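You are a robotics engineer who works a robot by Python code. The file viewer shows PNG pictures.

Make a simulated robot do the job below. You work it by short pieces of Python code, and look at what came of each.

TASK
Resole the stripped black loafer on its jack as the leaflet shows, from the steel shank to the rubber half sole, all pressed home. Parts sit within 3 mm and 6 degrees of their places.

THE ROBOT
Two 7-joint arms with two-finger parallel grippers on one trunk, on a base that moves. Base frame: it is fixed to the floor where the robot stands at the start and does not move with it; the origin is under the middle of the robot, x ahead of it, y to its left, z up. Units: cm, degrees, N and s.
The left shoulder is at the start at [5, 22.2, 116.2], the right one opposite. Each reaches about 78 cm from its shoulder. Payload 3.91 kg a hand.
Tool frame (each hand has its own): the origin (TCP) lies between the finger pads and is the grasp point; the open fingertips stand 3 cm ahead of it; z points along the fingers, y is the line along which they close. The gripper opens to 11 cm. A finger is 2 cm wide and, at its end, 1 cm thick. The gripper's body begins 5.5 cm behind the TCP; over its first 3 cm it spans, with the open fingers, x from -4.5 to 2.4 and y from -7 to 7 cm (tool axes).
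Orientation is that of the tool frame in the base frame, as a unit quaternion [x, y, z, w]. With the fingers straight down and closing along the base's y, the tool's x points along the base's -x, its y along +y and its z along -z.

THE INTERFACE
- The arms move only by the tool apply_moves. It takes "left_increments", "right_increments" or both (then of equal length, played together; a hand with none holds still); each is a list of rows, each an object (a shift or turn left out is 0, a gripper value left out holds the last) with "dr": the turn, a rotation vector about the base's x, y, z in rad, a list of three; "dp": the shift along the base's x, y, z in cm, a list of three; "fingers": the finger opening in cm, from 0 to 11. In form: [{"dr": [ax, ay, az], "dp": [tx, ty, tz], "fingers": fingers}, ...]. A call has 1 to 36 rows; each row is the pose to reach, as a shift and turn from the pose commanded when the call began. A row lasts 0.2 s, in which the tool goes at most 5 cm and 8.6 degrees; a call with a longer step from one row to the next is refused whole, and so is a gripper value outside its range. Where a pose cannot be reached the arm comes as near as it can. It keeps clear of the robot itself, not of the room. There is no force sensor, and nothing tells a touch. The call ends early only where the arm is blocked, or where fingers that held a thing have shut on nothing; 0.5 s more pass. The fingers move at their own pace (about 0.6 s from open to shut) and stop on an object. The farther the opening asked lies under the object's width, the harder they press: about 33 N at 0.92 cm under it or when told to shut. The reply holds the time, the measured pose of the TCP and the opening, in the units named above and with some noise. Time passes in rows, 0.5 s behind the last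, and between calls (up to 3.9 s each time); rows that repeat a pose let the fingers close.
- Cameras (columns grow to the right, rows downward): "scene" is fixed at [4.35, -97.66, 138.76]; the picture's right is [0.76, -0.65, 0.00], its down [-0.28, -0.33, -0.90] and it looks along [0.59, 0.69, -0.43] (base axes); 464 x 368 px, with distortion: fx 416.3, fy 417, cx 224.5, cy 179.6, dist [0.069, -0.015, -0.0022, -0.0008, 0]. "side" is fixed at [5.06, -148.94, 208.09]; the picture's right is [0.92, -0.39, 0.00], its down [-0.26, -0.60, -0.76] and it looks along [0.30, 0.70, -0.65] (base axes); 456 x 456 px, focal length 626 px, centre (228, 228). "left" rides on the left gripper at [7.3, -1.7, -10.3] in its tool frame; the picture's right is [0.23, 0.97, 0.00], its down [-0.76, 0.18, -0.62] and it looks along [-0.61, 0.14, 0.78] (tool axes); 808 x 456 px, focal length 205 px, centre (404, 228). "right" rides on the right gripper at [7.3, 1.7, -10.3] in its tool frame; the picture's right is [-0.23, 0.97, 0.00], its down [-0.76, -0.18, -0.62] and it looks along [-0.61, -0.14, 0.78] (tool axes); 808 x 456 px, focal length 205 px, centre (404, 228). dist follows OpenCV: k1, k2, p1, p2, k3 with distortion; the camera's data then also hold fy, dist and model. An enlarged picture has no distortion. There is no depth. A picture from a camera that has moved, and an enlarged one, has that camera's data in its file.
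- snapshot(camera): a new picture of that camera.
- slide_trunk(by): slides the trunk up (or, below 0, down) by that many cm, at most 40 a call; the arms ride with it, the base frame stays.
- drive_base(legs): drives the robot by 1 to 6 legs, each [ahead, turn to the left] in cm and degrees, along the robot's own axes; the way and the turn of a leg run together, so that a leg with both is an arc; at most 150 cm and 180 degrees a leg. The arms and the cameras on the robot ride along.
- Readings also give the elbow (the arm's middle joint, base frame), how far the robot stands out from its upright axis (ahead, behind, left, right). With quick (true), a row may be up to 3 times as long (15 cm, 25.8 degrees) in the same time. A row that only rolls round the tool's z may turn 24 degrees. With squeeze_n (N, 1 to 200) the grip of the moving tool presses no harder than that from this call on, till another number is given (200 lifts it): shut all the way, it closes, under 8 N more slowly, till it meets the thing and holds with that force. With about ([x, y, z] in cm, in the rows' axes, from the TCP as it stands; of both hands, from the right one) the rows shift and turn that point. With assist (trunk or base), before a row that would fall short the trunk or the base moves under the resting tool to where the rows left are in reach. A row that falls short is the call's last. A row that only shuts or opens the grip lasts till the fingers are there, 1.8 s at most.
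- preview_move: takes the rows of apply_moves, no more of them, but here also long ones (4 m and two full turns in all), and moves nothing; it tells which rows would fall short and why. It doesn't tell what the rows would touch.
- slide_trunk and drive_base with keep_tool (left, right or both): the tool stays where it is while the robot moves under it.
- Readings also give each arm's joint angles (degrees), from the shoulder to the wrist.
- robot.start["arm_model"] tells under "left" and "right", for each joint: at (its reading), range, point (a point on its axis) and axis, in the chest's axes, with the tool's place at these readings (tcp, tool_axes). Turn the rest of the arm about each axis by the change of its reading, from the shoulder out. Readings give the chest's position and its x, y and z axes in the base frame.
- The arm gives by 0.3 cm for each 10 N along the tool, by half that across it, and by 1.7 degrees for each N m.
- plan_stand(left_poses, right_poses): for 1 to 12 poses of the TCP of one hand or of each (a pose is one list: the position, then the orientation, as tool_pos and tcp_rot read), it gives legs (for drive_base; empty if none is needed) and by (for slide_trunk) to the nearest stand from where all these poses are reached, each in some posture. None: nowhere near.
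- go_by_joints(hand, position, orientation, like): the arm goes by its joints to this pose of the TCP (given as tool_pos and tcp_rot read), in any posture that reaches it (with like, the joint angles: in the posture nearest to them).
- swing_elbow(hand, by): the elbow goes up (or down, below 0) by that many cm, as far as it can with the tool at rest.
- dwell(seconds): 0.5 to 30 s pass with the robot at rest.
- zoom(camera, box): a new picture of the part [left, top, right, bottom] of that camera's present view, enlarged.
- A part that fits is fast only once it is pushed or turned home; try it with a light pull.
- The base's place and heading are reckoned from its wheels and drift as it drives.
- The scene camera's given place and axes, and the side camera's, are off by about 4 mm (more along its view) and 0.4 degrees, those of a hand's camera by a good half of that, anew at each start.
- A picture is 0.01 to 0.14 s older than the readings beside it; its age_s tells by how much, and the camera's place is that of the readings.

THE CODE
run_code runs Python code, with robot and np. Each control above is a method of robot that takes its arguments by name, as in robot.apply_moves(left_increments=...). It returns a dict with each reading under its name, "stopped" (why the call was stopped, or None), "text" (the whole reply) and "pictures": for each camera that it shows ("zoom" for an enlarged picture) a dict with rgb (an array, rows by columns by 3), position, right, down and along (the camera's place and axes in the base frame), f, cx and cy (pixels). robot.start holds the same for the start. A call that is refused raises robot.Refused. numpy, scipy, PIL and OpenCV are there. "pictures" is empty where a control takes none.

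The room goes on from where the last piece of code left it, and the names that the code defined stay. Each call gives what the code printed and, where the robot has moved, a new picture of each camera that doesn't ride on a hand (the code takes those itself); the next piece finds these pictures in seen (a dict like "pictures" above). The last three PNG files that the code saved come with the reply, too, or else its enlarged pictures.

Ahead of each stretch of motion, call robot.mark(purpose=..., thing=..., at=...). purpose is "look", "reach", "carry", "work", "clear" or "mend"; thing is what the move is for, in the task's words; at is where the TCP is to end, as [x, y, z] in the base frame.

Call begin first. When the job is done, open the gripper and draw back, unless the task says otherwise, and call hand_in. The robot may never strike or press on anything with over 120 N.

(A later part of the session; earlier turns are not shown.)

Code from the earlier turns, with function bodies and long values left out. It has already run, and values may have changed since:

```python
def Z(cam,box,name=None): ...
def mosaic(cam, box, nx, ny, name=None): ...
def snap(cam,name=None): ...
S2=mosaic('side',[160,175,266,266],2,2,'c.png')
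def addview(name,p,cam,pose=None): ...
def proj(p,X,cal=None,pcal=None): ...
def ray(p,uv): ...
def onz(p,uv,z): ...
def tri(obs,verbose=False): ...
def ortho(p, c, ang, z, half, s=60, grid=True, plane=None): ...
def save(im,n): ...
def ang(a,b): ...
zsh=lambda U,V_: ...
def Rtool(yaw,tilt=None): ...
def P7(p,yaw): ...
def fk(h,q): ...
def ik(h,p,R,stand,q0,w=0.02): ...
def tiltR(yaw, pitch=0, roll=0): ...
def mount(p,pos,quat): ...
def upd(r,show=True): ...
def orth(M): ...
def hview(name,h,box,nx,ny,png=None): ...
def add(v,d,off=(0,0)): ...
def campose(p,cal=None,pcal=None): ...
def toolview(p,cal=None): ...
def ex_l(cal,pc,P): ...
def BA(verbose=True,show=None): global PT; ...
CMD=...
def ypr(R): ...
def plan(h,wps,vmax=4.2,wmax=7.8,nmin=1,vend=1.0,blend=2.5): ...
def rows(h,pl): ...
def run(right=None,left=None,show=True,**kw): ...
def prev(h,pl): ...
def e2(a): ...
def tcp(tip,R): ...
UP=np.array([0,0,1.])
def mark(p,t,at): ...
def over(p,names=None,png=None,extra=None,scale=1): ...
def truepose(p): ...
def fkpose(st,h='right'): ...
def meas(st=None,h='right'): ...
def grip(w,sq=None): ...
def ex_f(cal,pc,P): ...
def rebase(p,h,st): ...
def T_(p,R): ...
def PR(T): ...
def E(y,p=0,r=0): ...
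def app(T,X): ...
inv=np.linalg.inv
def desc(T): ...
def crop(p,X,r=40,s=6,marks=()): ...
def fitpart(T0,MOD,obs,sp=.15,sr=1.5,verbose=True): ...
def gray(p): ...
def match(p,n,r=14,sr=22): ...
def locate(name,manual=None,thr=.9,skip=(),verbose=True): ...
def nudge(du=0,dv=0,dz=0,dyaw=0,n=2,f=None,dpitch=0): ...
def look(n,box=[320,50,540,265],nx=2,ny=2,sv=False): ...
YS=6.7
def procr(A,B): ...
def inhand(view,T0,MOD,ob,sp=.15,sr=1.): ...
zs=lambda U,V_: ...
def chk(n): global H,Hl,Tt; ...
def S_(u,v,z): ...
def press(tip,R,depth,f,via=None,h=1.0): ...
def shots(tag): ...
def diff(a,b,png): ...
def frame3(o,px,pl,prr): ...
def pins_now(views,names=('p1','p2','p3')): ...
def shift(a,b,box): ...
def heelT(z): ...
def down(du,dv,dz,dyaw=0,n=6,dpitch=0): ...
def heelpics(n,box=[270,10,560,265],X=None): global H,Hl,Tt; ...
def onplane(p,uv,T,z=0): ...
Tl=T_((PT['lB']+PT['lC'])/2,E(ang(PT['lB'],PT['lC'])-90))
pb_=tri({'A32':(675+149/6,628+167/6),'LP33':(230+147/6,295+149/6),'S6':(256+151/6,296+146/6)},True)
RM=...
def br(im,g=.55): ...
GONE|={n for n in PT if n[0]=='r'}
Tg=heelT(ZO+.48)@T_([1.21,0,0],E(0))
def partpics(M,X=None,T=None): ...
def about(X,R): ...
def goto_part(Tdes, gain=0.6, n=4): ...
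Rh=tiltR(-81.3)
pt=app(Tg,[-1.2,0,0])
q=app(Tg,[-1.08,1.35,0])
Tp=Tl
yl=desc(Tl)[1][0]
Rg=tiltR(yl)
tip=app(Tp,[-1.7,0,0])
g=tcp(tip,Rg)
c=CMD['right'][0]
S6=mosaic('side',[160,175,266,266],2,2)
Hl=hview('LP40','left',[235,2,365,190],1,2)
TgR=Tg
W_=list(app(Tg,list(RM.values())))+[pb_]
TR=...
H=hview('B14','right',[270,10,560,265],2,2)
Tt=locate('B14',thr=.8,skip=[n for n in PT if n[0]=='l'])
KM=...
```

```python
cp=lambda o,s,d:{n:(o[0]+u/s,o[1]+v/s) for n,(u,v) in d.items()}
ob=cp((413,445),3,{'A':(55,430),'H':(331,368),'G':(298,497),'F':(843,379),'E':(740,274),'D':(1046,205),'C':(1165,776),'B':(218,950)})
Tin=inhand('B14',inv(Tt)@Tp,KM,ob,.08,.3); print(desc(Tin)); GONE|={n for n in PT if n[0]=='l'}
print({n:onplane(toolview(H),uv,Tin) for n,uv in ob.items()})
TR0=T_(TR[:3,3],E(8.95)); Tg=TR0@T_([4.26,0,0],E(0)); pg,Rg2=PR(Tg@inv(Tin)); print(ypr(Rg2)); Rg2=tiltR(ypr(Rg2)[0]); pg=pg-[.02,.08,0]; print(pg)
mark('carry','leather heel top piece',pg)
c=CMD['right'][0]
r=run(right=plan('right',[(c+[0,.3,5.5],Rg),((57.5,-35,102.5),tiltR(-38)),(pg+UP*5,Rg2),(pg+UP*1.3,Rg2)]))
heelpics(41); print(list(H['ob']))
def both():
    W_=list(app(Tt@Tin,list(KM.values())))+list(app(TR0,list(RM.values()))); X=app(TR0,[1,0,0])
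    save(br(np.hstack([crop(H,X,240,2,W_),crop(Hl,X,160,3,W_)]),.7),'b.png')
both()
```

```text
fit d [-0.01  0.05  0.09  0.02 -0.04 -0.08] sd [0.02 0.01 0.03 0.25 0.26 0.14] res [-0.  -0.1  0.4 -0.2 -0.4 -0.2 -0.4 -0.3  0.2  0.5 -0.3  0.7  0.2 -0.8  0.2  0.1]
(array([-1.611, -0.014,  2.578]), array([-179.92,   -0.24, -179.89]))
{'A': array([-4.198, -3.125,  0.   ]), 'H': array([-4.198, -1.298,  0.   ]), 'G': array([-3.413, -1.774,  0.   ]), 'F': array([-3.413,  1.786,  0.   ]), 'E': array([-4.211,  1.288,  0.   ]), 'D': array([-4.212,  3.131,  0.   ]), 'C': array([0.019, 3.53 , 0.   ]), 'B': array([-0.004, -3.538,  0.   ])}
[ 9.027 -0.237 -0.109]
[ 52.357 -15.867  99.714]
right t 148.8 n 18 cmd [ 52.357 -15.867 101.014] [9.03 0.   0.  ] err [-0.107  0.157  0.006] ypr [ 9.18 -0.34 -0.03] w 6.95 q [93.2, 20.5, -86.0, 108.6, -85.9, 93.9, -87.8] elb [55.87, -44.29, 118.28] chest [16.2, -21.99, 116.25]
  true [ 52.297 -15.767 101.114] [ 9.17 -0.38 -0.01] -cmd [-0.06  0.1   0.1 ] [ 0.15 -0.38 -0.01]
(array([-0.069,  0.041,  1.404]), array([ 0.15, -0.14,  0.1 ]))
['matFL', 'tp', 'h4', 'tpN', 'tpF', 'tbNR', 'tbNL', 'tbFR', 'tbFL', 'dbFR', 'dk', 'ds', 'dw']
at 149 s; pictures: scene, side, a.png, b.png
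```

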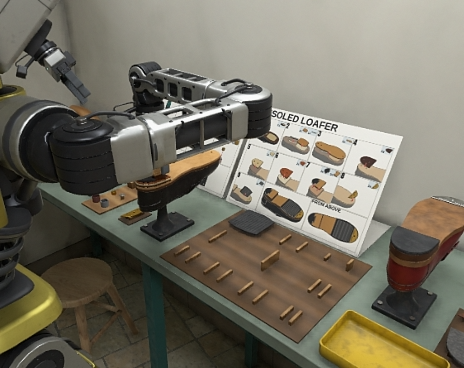

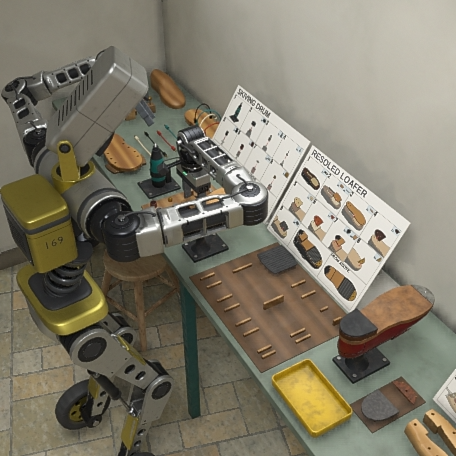

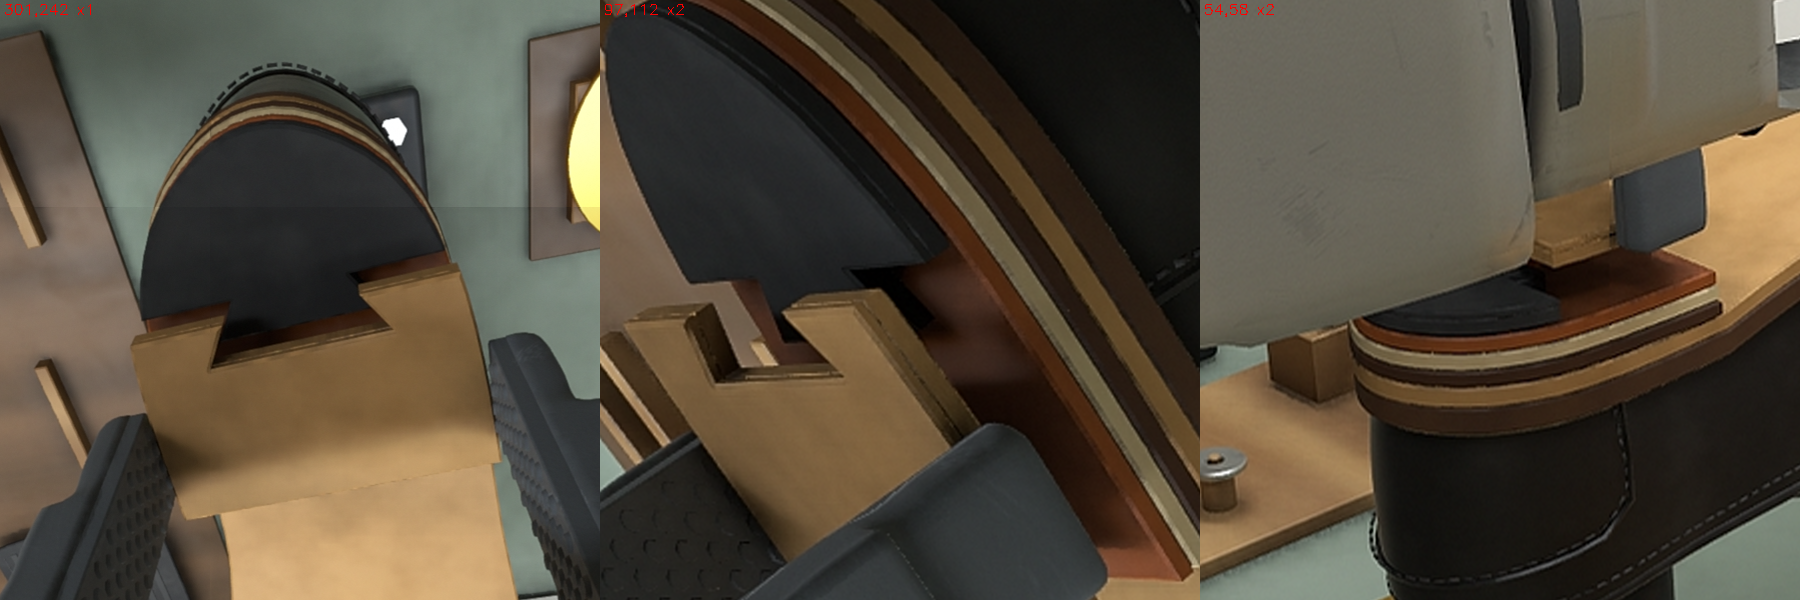

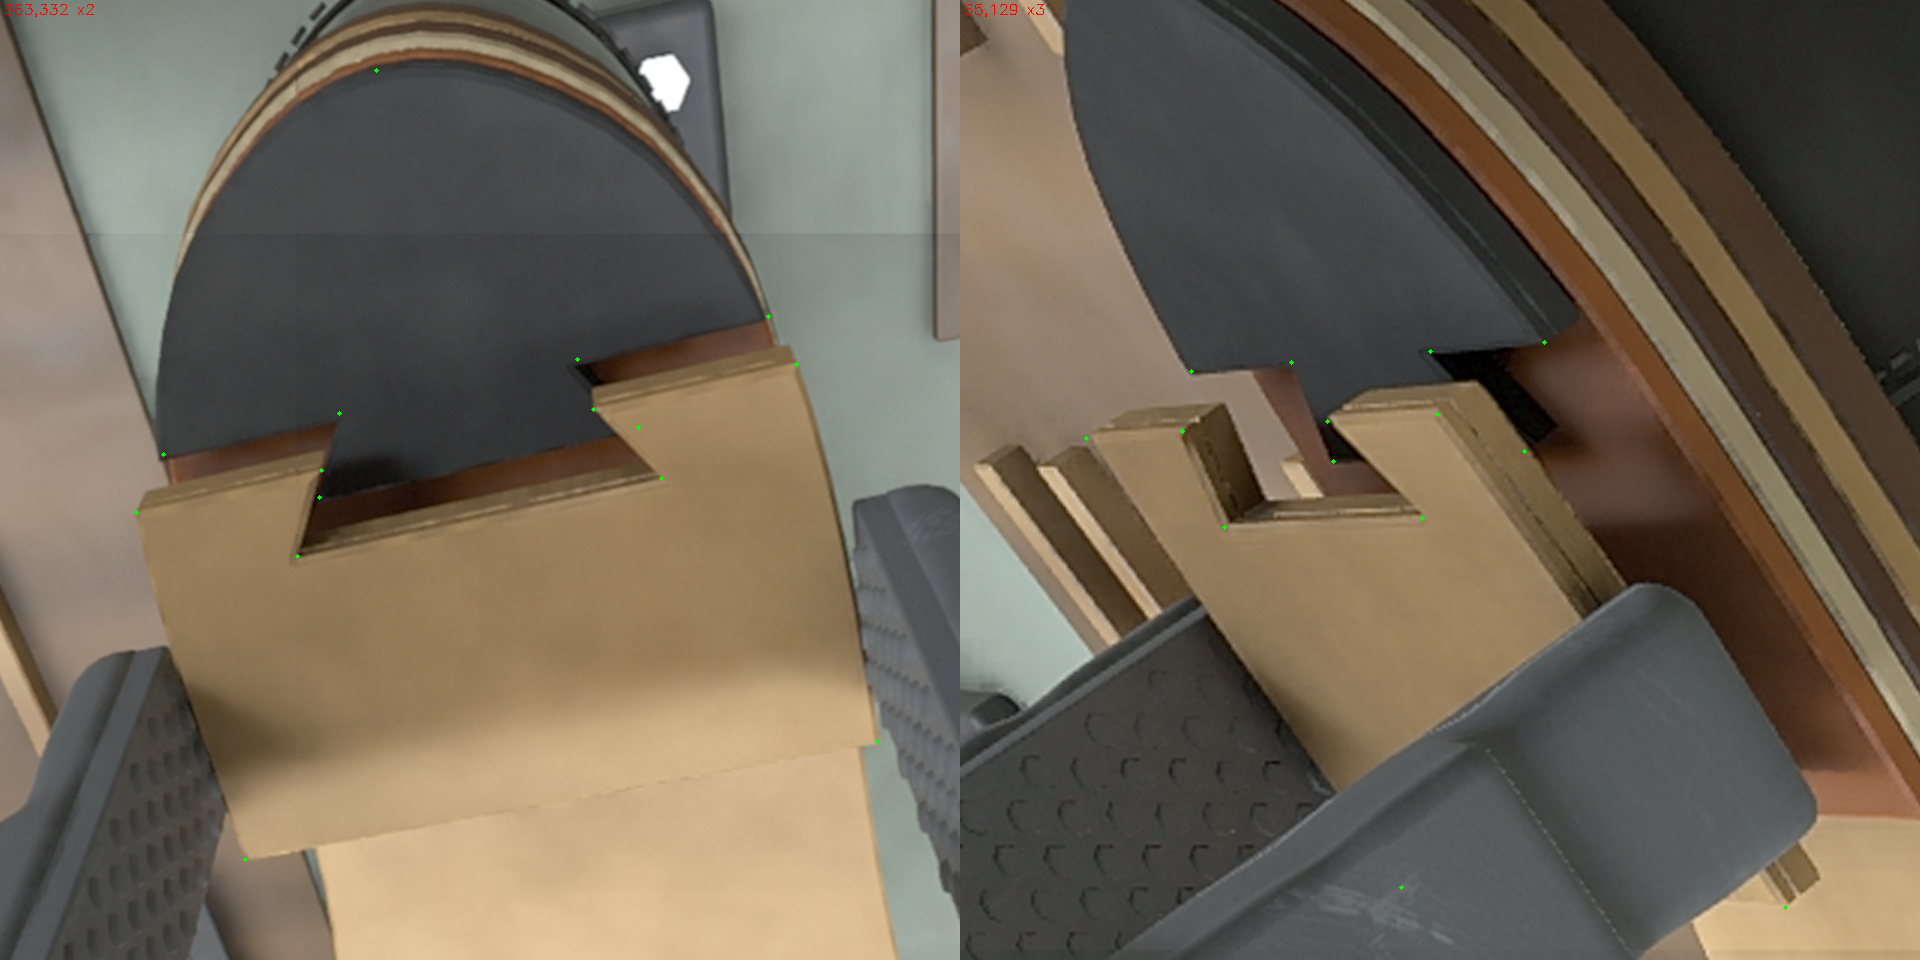

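```python
import inspect
mark('carry','leather top piece',CMD['right'][0]+[.1,-.06,-1.4])
down(.10,-.07,-.7,n=4)
heelpics(42); both()
```

```text
right t 150.0 n 4 cmd [ 52.464 -15.925 100.314] [9.03 0.   0.  ] err [ 0.006  0.025 -0.064] ypr [ 9.18 -0.34 -0.03] w 6.95 q [92.3, 20.9, -86.7, 108.6, -86.9, 93.2, -88.2] elb [55.87, -44.55, 117.56] chest [16.21, -21.99, 116.24]
  true [ 52.532 -15.868 100.304] [ 9.12 -0.39  0.02] -cmd [ 0.067  0.057 -0.01 ] [ 0.1  -0.39  0.02]
(array([ 0.147, -0.095,  0.594]), array([ 0.1 , -0.15,  0.13]))
at 150 s; pictures: scene, side, a.png, b.png
```

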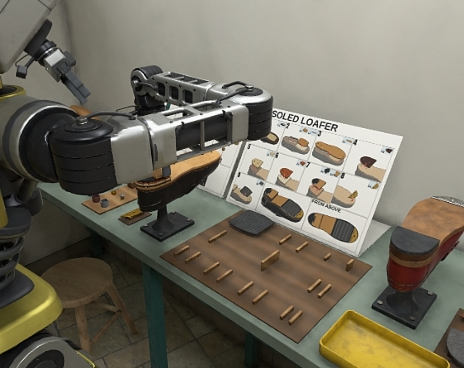

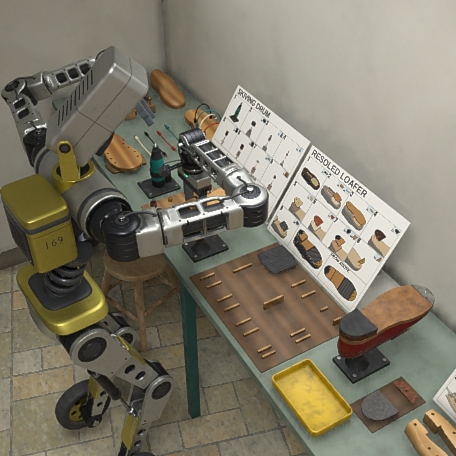

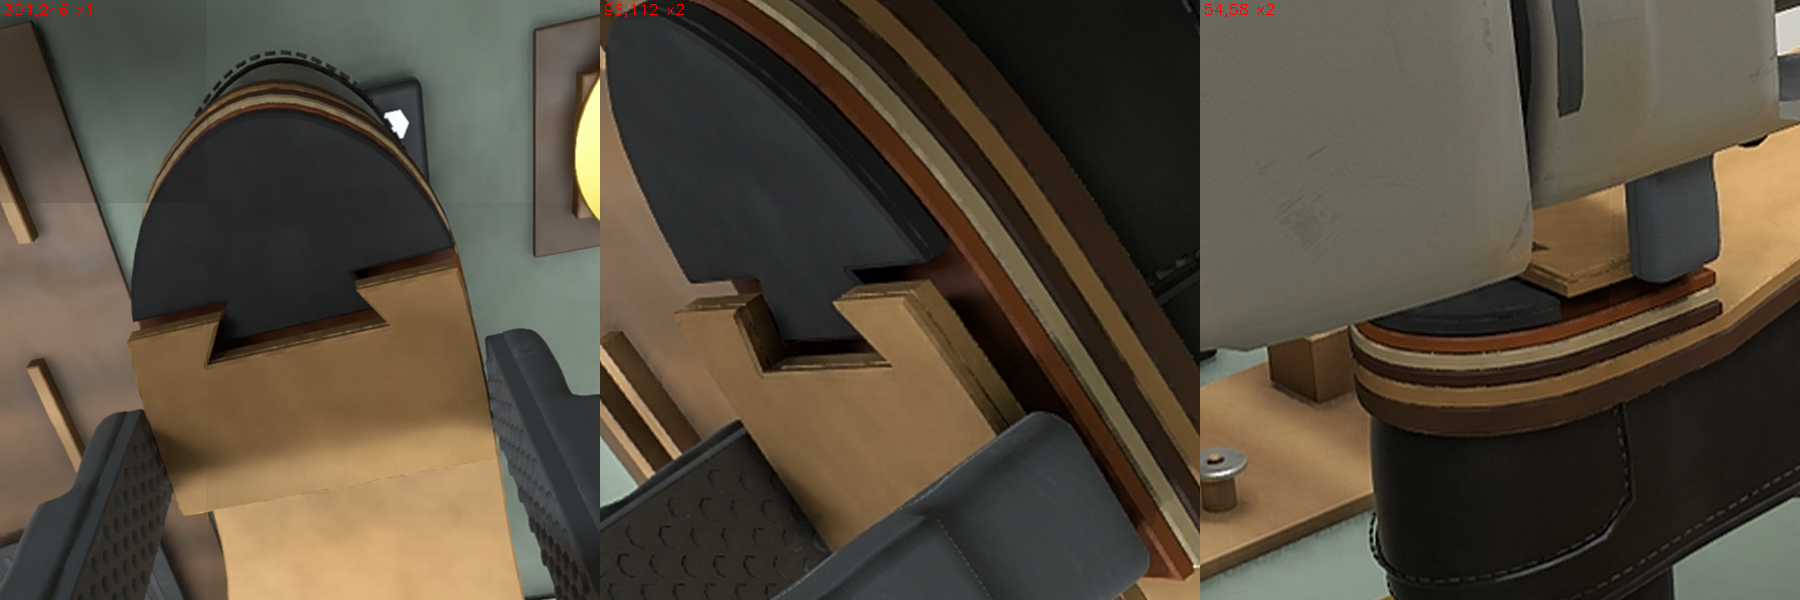

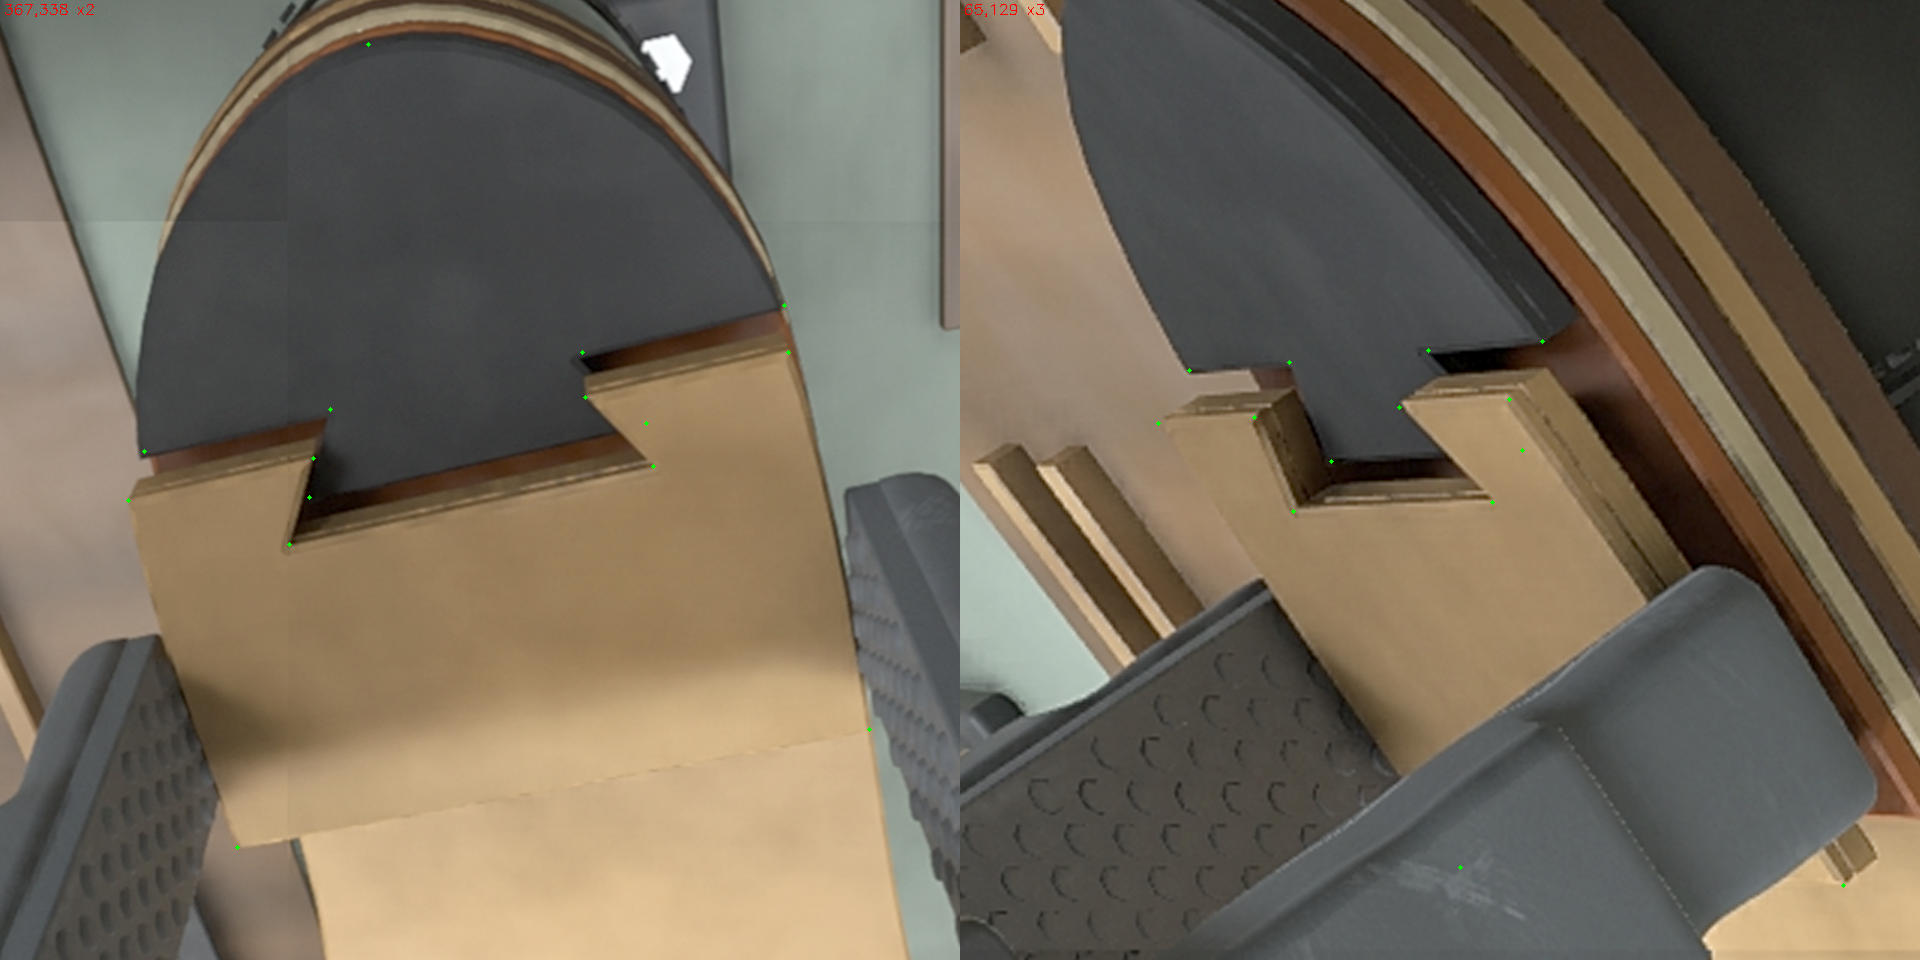

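```python
print(KM,RM)
X=app(TR0,[1.6,0,0])
save(br(np.hstack([crop(H,X,120,4),crop(Hl,X,80,6)]),.6),'b.png')
```

```text
{'A': [-4.2, -3.125, 0], 'D': [-4.2, 3.125, 0], 'B': [0, -3.535, 0], 'C': [0, 3.535, 0], 'E': [-4.2, 1.29, 0], 'H': [-4.2, -1.29, 0], 'F': [-3.42, 1.78, 0], 'G': [-3.42, -1.78, 0]} {'N': array([ 0.   , -3.095,  0.   ]), 'F': array([0.   , 3.095, 0.   ]), 'tN': array([ 0.81, -1.69,  0.  ]), 'tF': array([0.81, 1.69, 0.  ]), 'ap': array([-2.86,  0.  ,  0.  ]), 'nN': array([ 0.  , -1.22,  0.  ]), 'nF': array([0.  , 1.22, 0.  ])}
at 150 s; pictures: b.png
```

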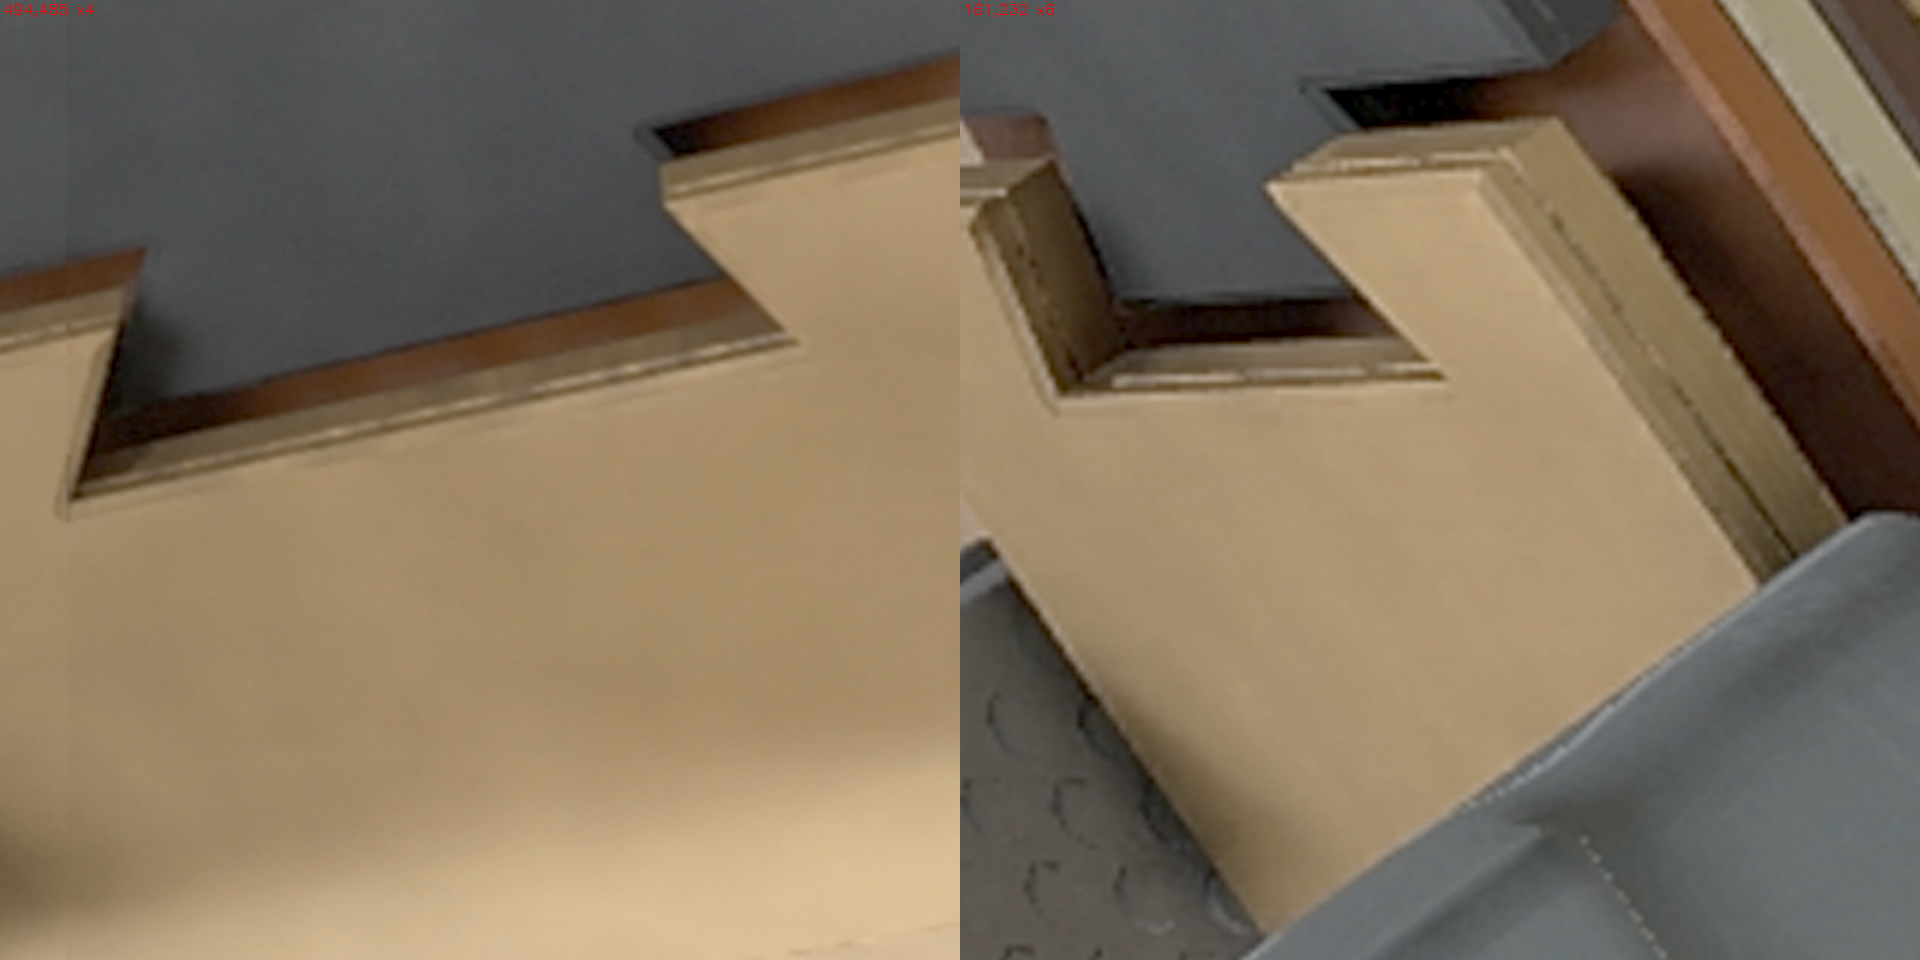

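```python
a=cp((494,486),4,dict(rn=(652,128),rnt=(632,127),Eb=(660,168),Et=(664,204),Ft=(800,344),Gt=(66,505)))
b=cp((161,232),6,dict(rn=(362,90),rnt=(335,80),Eb=(372,140),Et=(306,186),Ft=(488,379),Gt=(100,400)))
u,v=proj(H,X); print(round(u)-120,round(v)-120, np.round(proj(Hl,X))-80)
for k in a: print(k, app(inv(TR0),tri({'A42':np.array(a[k]),'LP42':np.array(b[k])},True)))
```

```text
494 485 [161. 232.]
   res [-0.2 -1.   0.1  1.2]
rn [0.043 1.187 0.018]
   res [-0.3 -1.3  0.1  1.7]
rnt [-0.008  1.099  0.07 ]
   res [-0.2 -0.9  0.   1.2]
Eb [0.197 1.191 0.124]
   res [-0.2 -0.9  0.   1.1]
Et [0.201 1.189 0.56 ]
   res [-0.2 -1.  -0.   1.3]
Ft [0.982 1.683 0.593]
   res [-0.2 -0.9 -0.   1.2]
Gt [ 1.027 -1.932  0.524]
at 150 s; pictures: none, as the robot has not moved
```

```python
down(-.09,.06,-.28,n=4)
heelpics(43)
save(br(np.hstack([crop(H,X,120,4),crop(Hl,X,80,6)]),.6),'b.png')
```

```text
right t 151.1 n 4 cmd [ 52.368 -15.876 100.034] [9.03 0.   0.  ] err [ 0.102 -0.024  0.166] ypr [ 9.17 -0.35  0.09] w 6.93 q [92.2, 20.9, -86.8, 108.6, -87.1, 93.1, -88.1] elb [55.95, -44.38, 117.51] chest [16.2, -21.99, 116.25]
  true [ 52.497 -15.851 100.193] [ 9.09 -0.36  0.1 ] -cmd [0.129 0.025 0.159] [ 0.06 -0.36  0.1 ]
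(array([ 0.114, -0.07 ,  0.483]), array([ 0.06, -0.12,  0.21]))
at 151 s; pictures: scene, side, a.png, b.png
```

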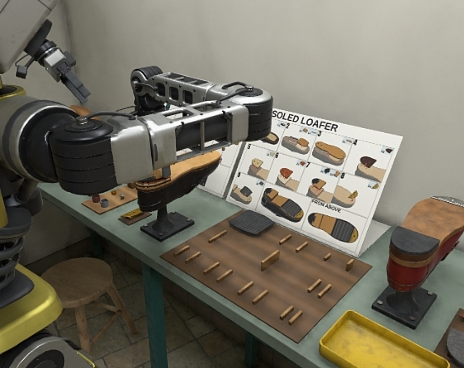

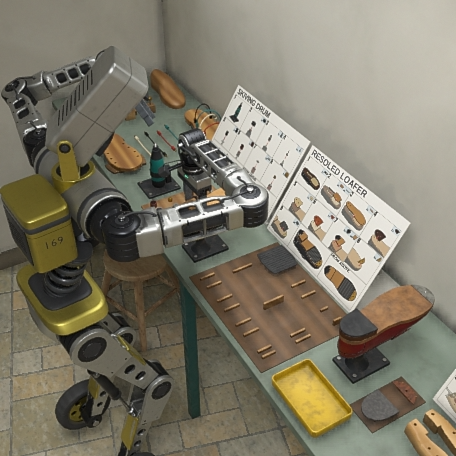

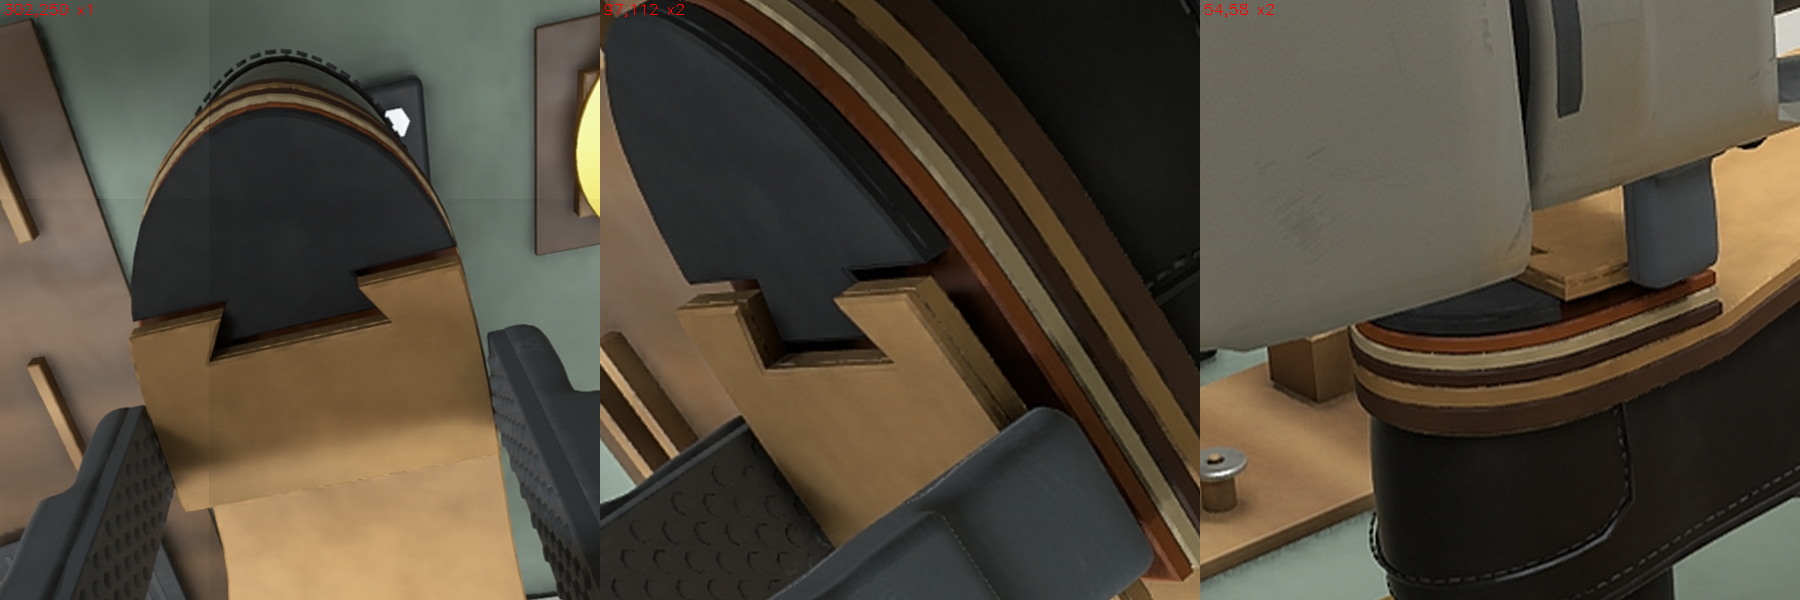

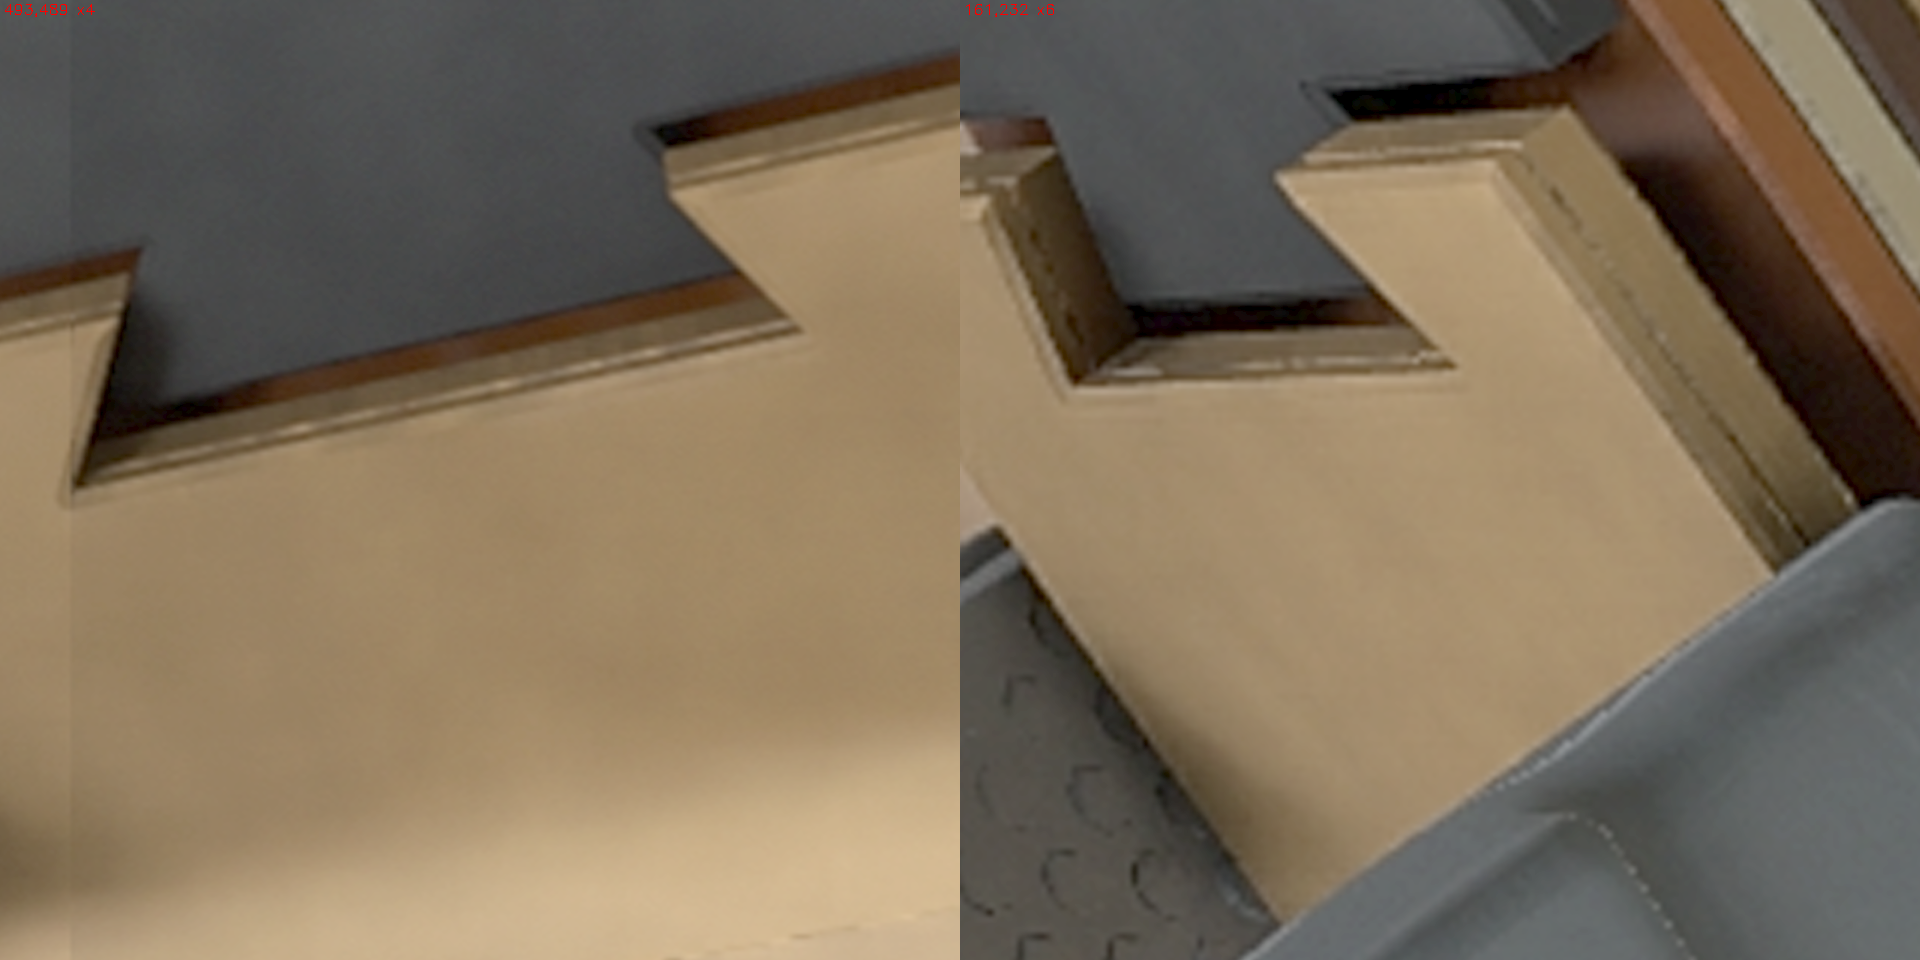

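```python
c,R=CMD['right']; d=-.08*e2(YS)+.045*e2(YS+90)
run(right=[(c+d+UP*.10,R,0.),(c+d+UP*.06,R,0.),(c+d-UP*.03,R,0.),(c+d-UP*.1,R,0.)])
heelpics(44)
save(br(np.hstack([crop(H,X,120,4),crop(Hl,X,80,6)]),.6),'b.png')
```

```text
right t 152.1 n 4 cmd [ 52.283 -15.84   99.934] [9.03 0.   0.  ] err [ 0.067 -0.09   0.146] ypr [ 9.18 -0.34 -0.03] w 6.93 q [92.1, 20.8, -86.9, 108.8, -87.2, 93.0, -88.0] elb [55.82, -44.54, 117.19] chest [16.21, -21.98, 116.24]
  true [ 52.446 -15.863 100.031] [ 9.14 -0.37 -0.  ] -cmd [ 0.163 -0.023  0.097] [ 0.11 -0.37 -0.  ]
(array([ 0.063, -0.078,  0.321]), array([ 0.11, -0.13,  0.11]))
at 152 s; pictures: scene, side, a.png, b.png
```

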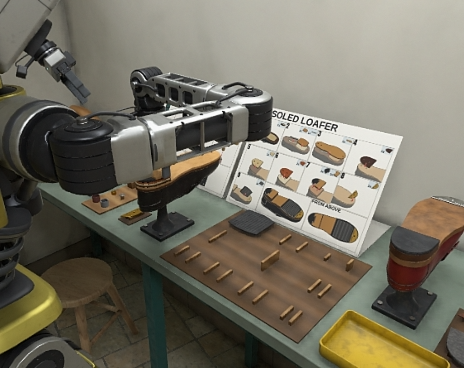

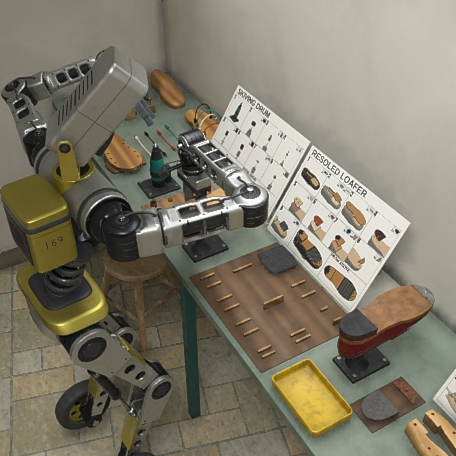

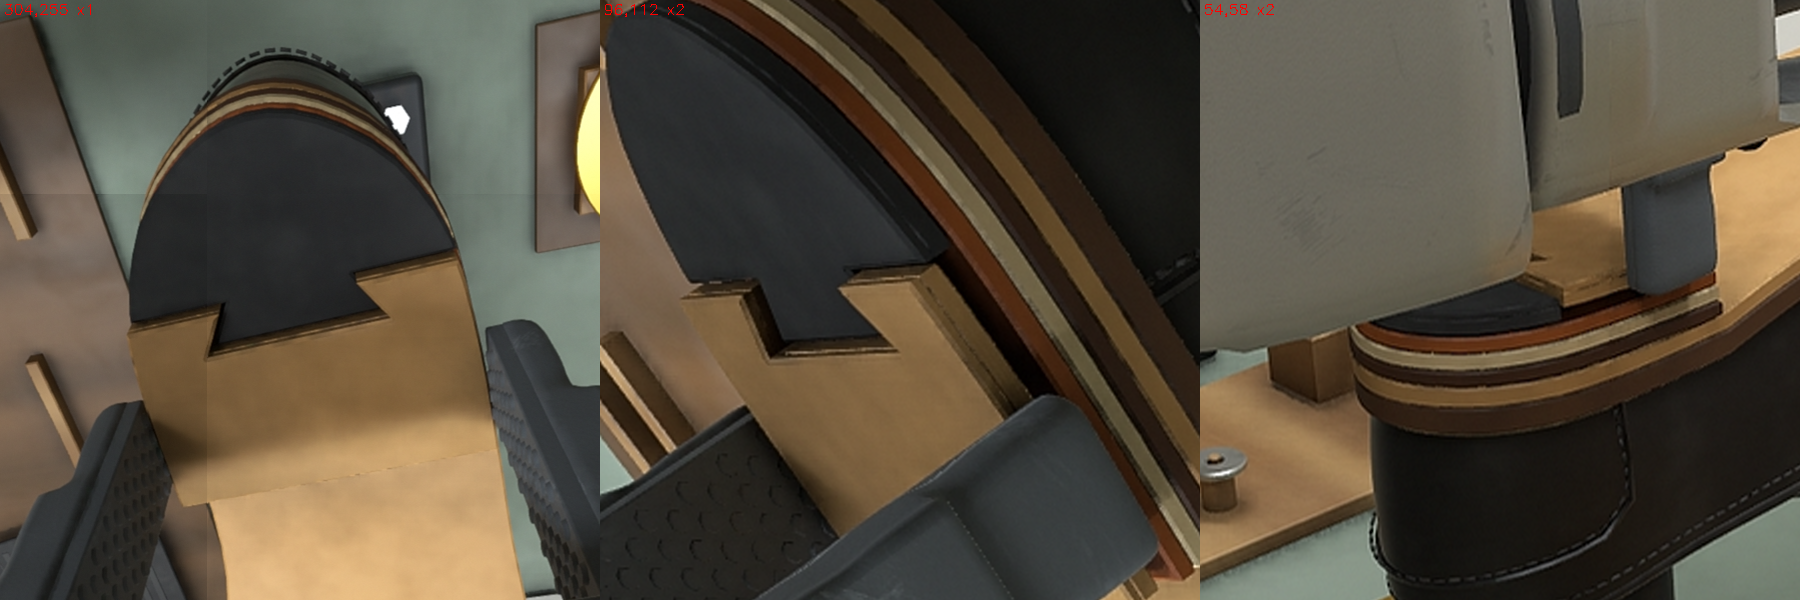

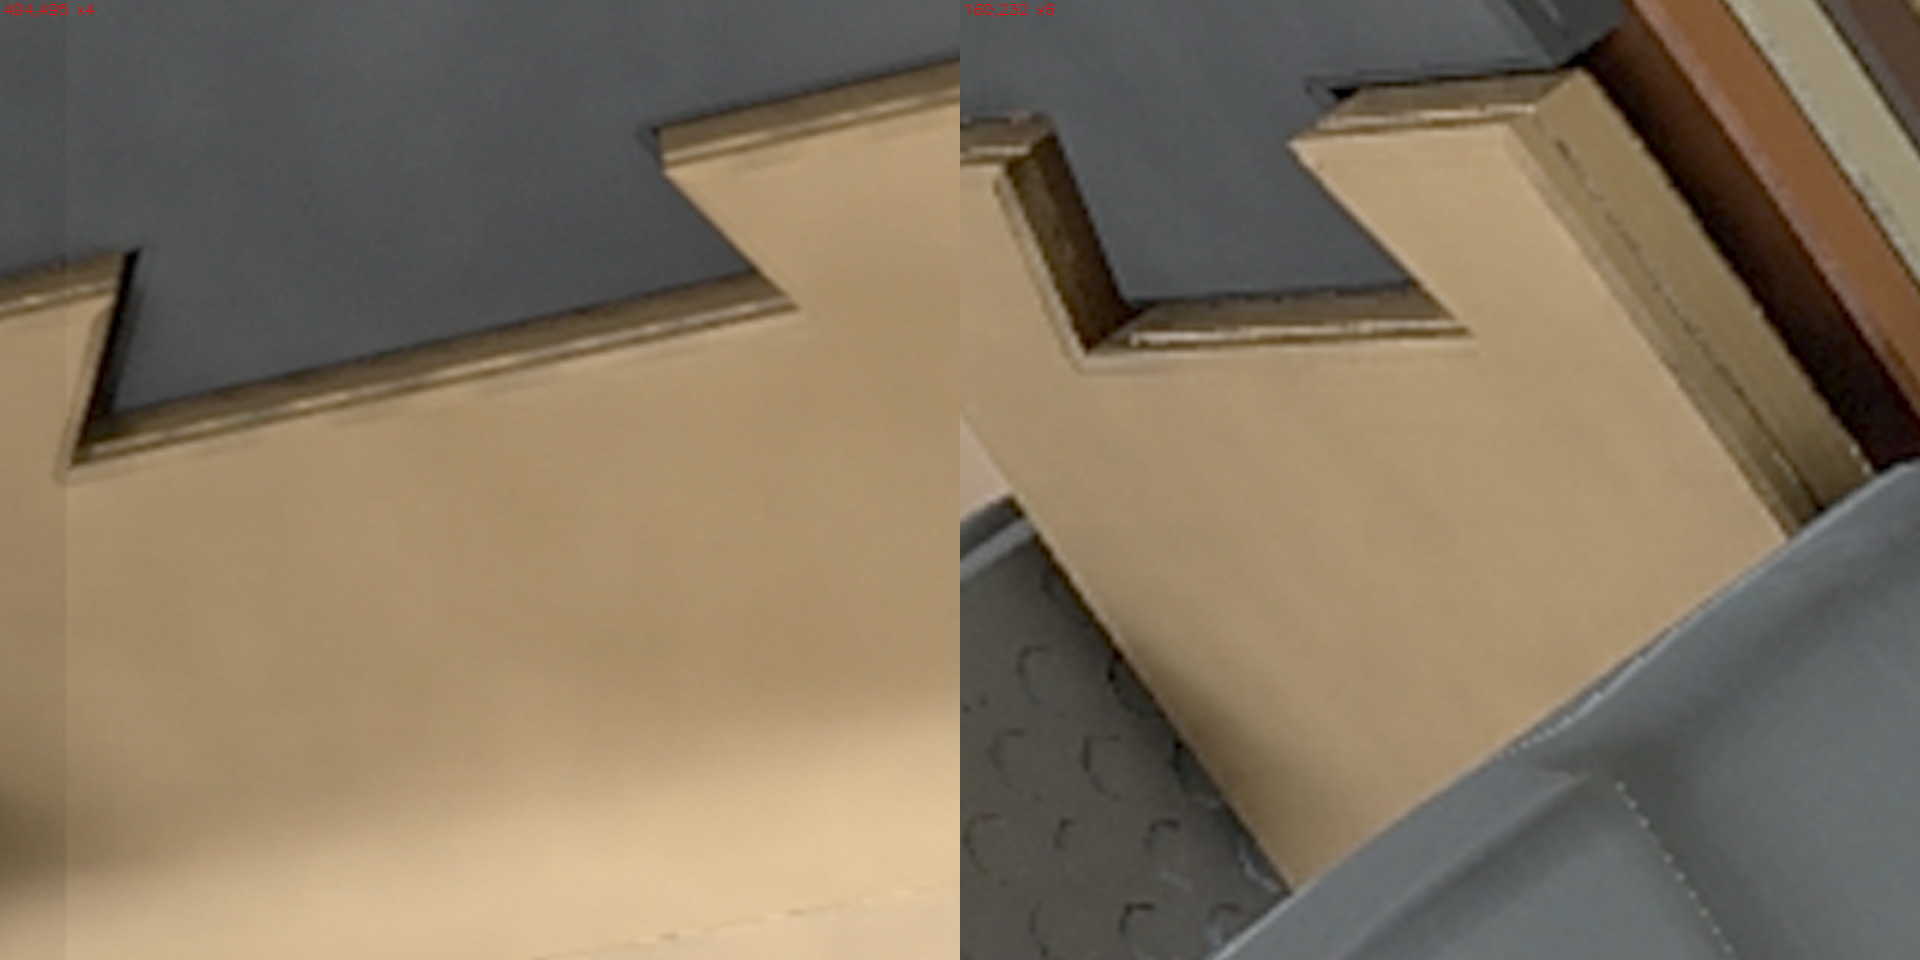

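```python
mark('work','leather top piece',CMD['right'][0]+[0,0,-.55])
down(.03,.02,-.55,n=4)
heelpics(45)
save(br(np.hstack([crop(H,X,120,4),crop(Hl,X,80,6)]),.6),'b.png')
```

```text
right t 153.0 n 4 cmd [ 52.311 -15.817  99.384] [9.03 0.   0.  ] err [-0.001 -0.163  0.376] ypr [ 9.18 -0.67 -0.28] w 6.93 q [91.8, 20.5, -87.3, 108.7, -87.8, 93.0, -87.8] elb [55.94, -44.28, 116.92] chest [16.15, -22.01, 116.26]
  true [ 52.385 -15.817  99.745] [ 9.12 -0.64 -0.31] -cmd [ 0.074 -0.     0.361] [ 0.09 -0.64 -0.31]
(array([ 0.021, -0.038,  0.042]), array([ 0.09, -0.4 , -0.2 ]))
at 153 s; pictures: scene, side, a.png, b.png
```

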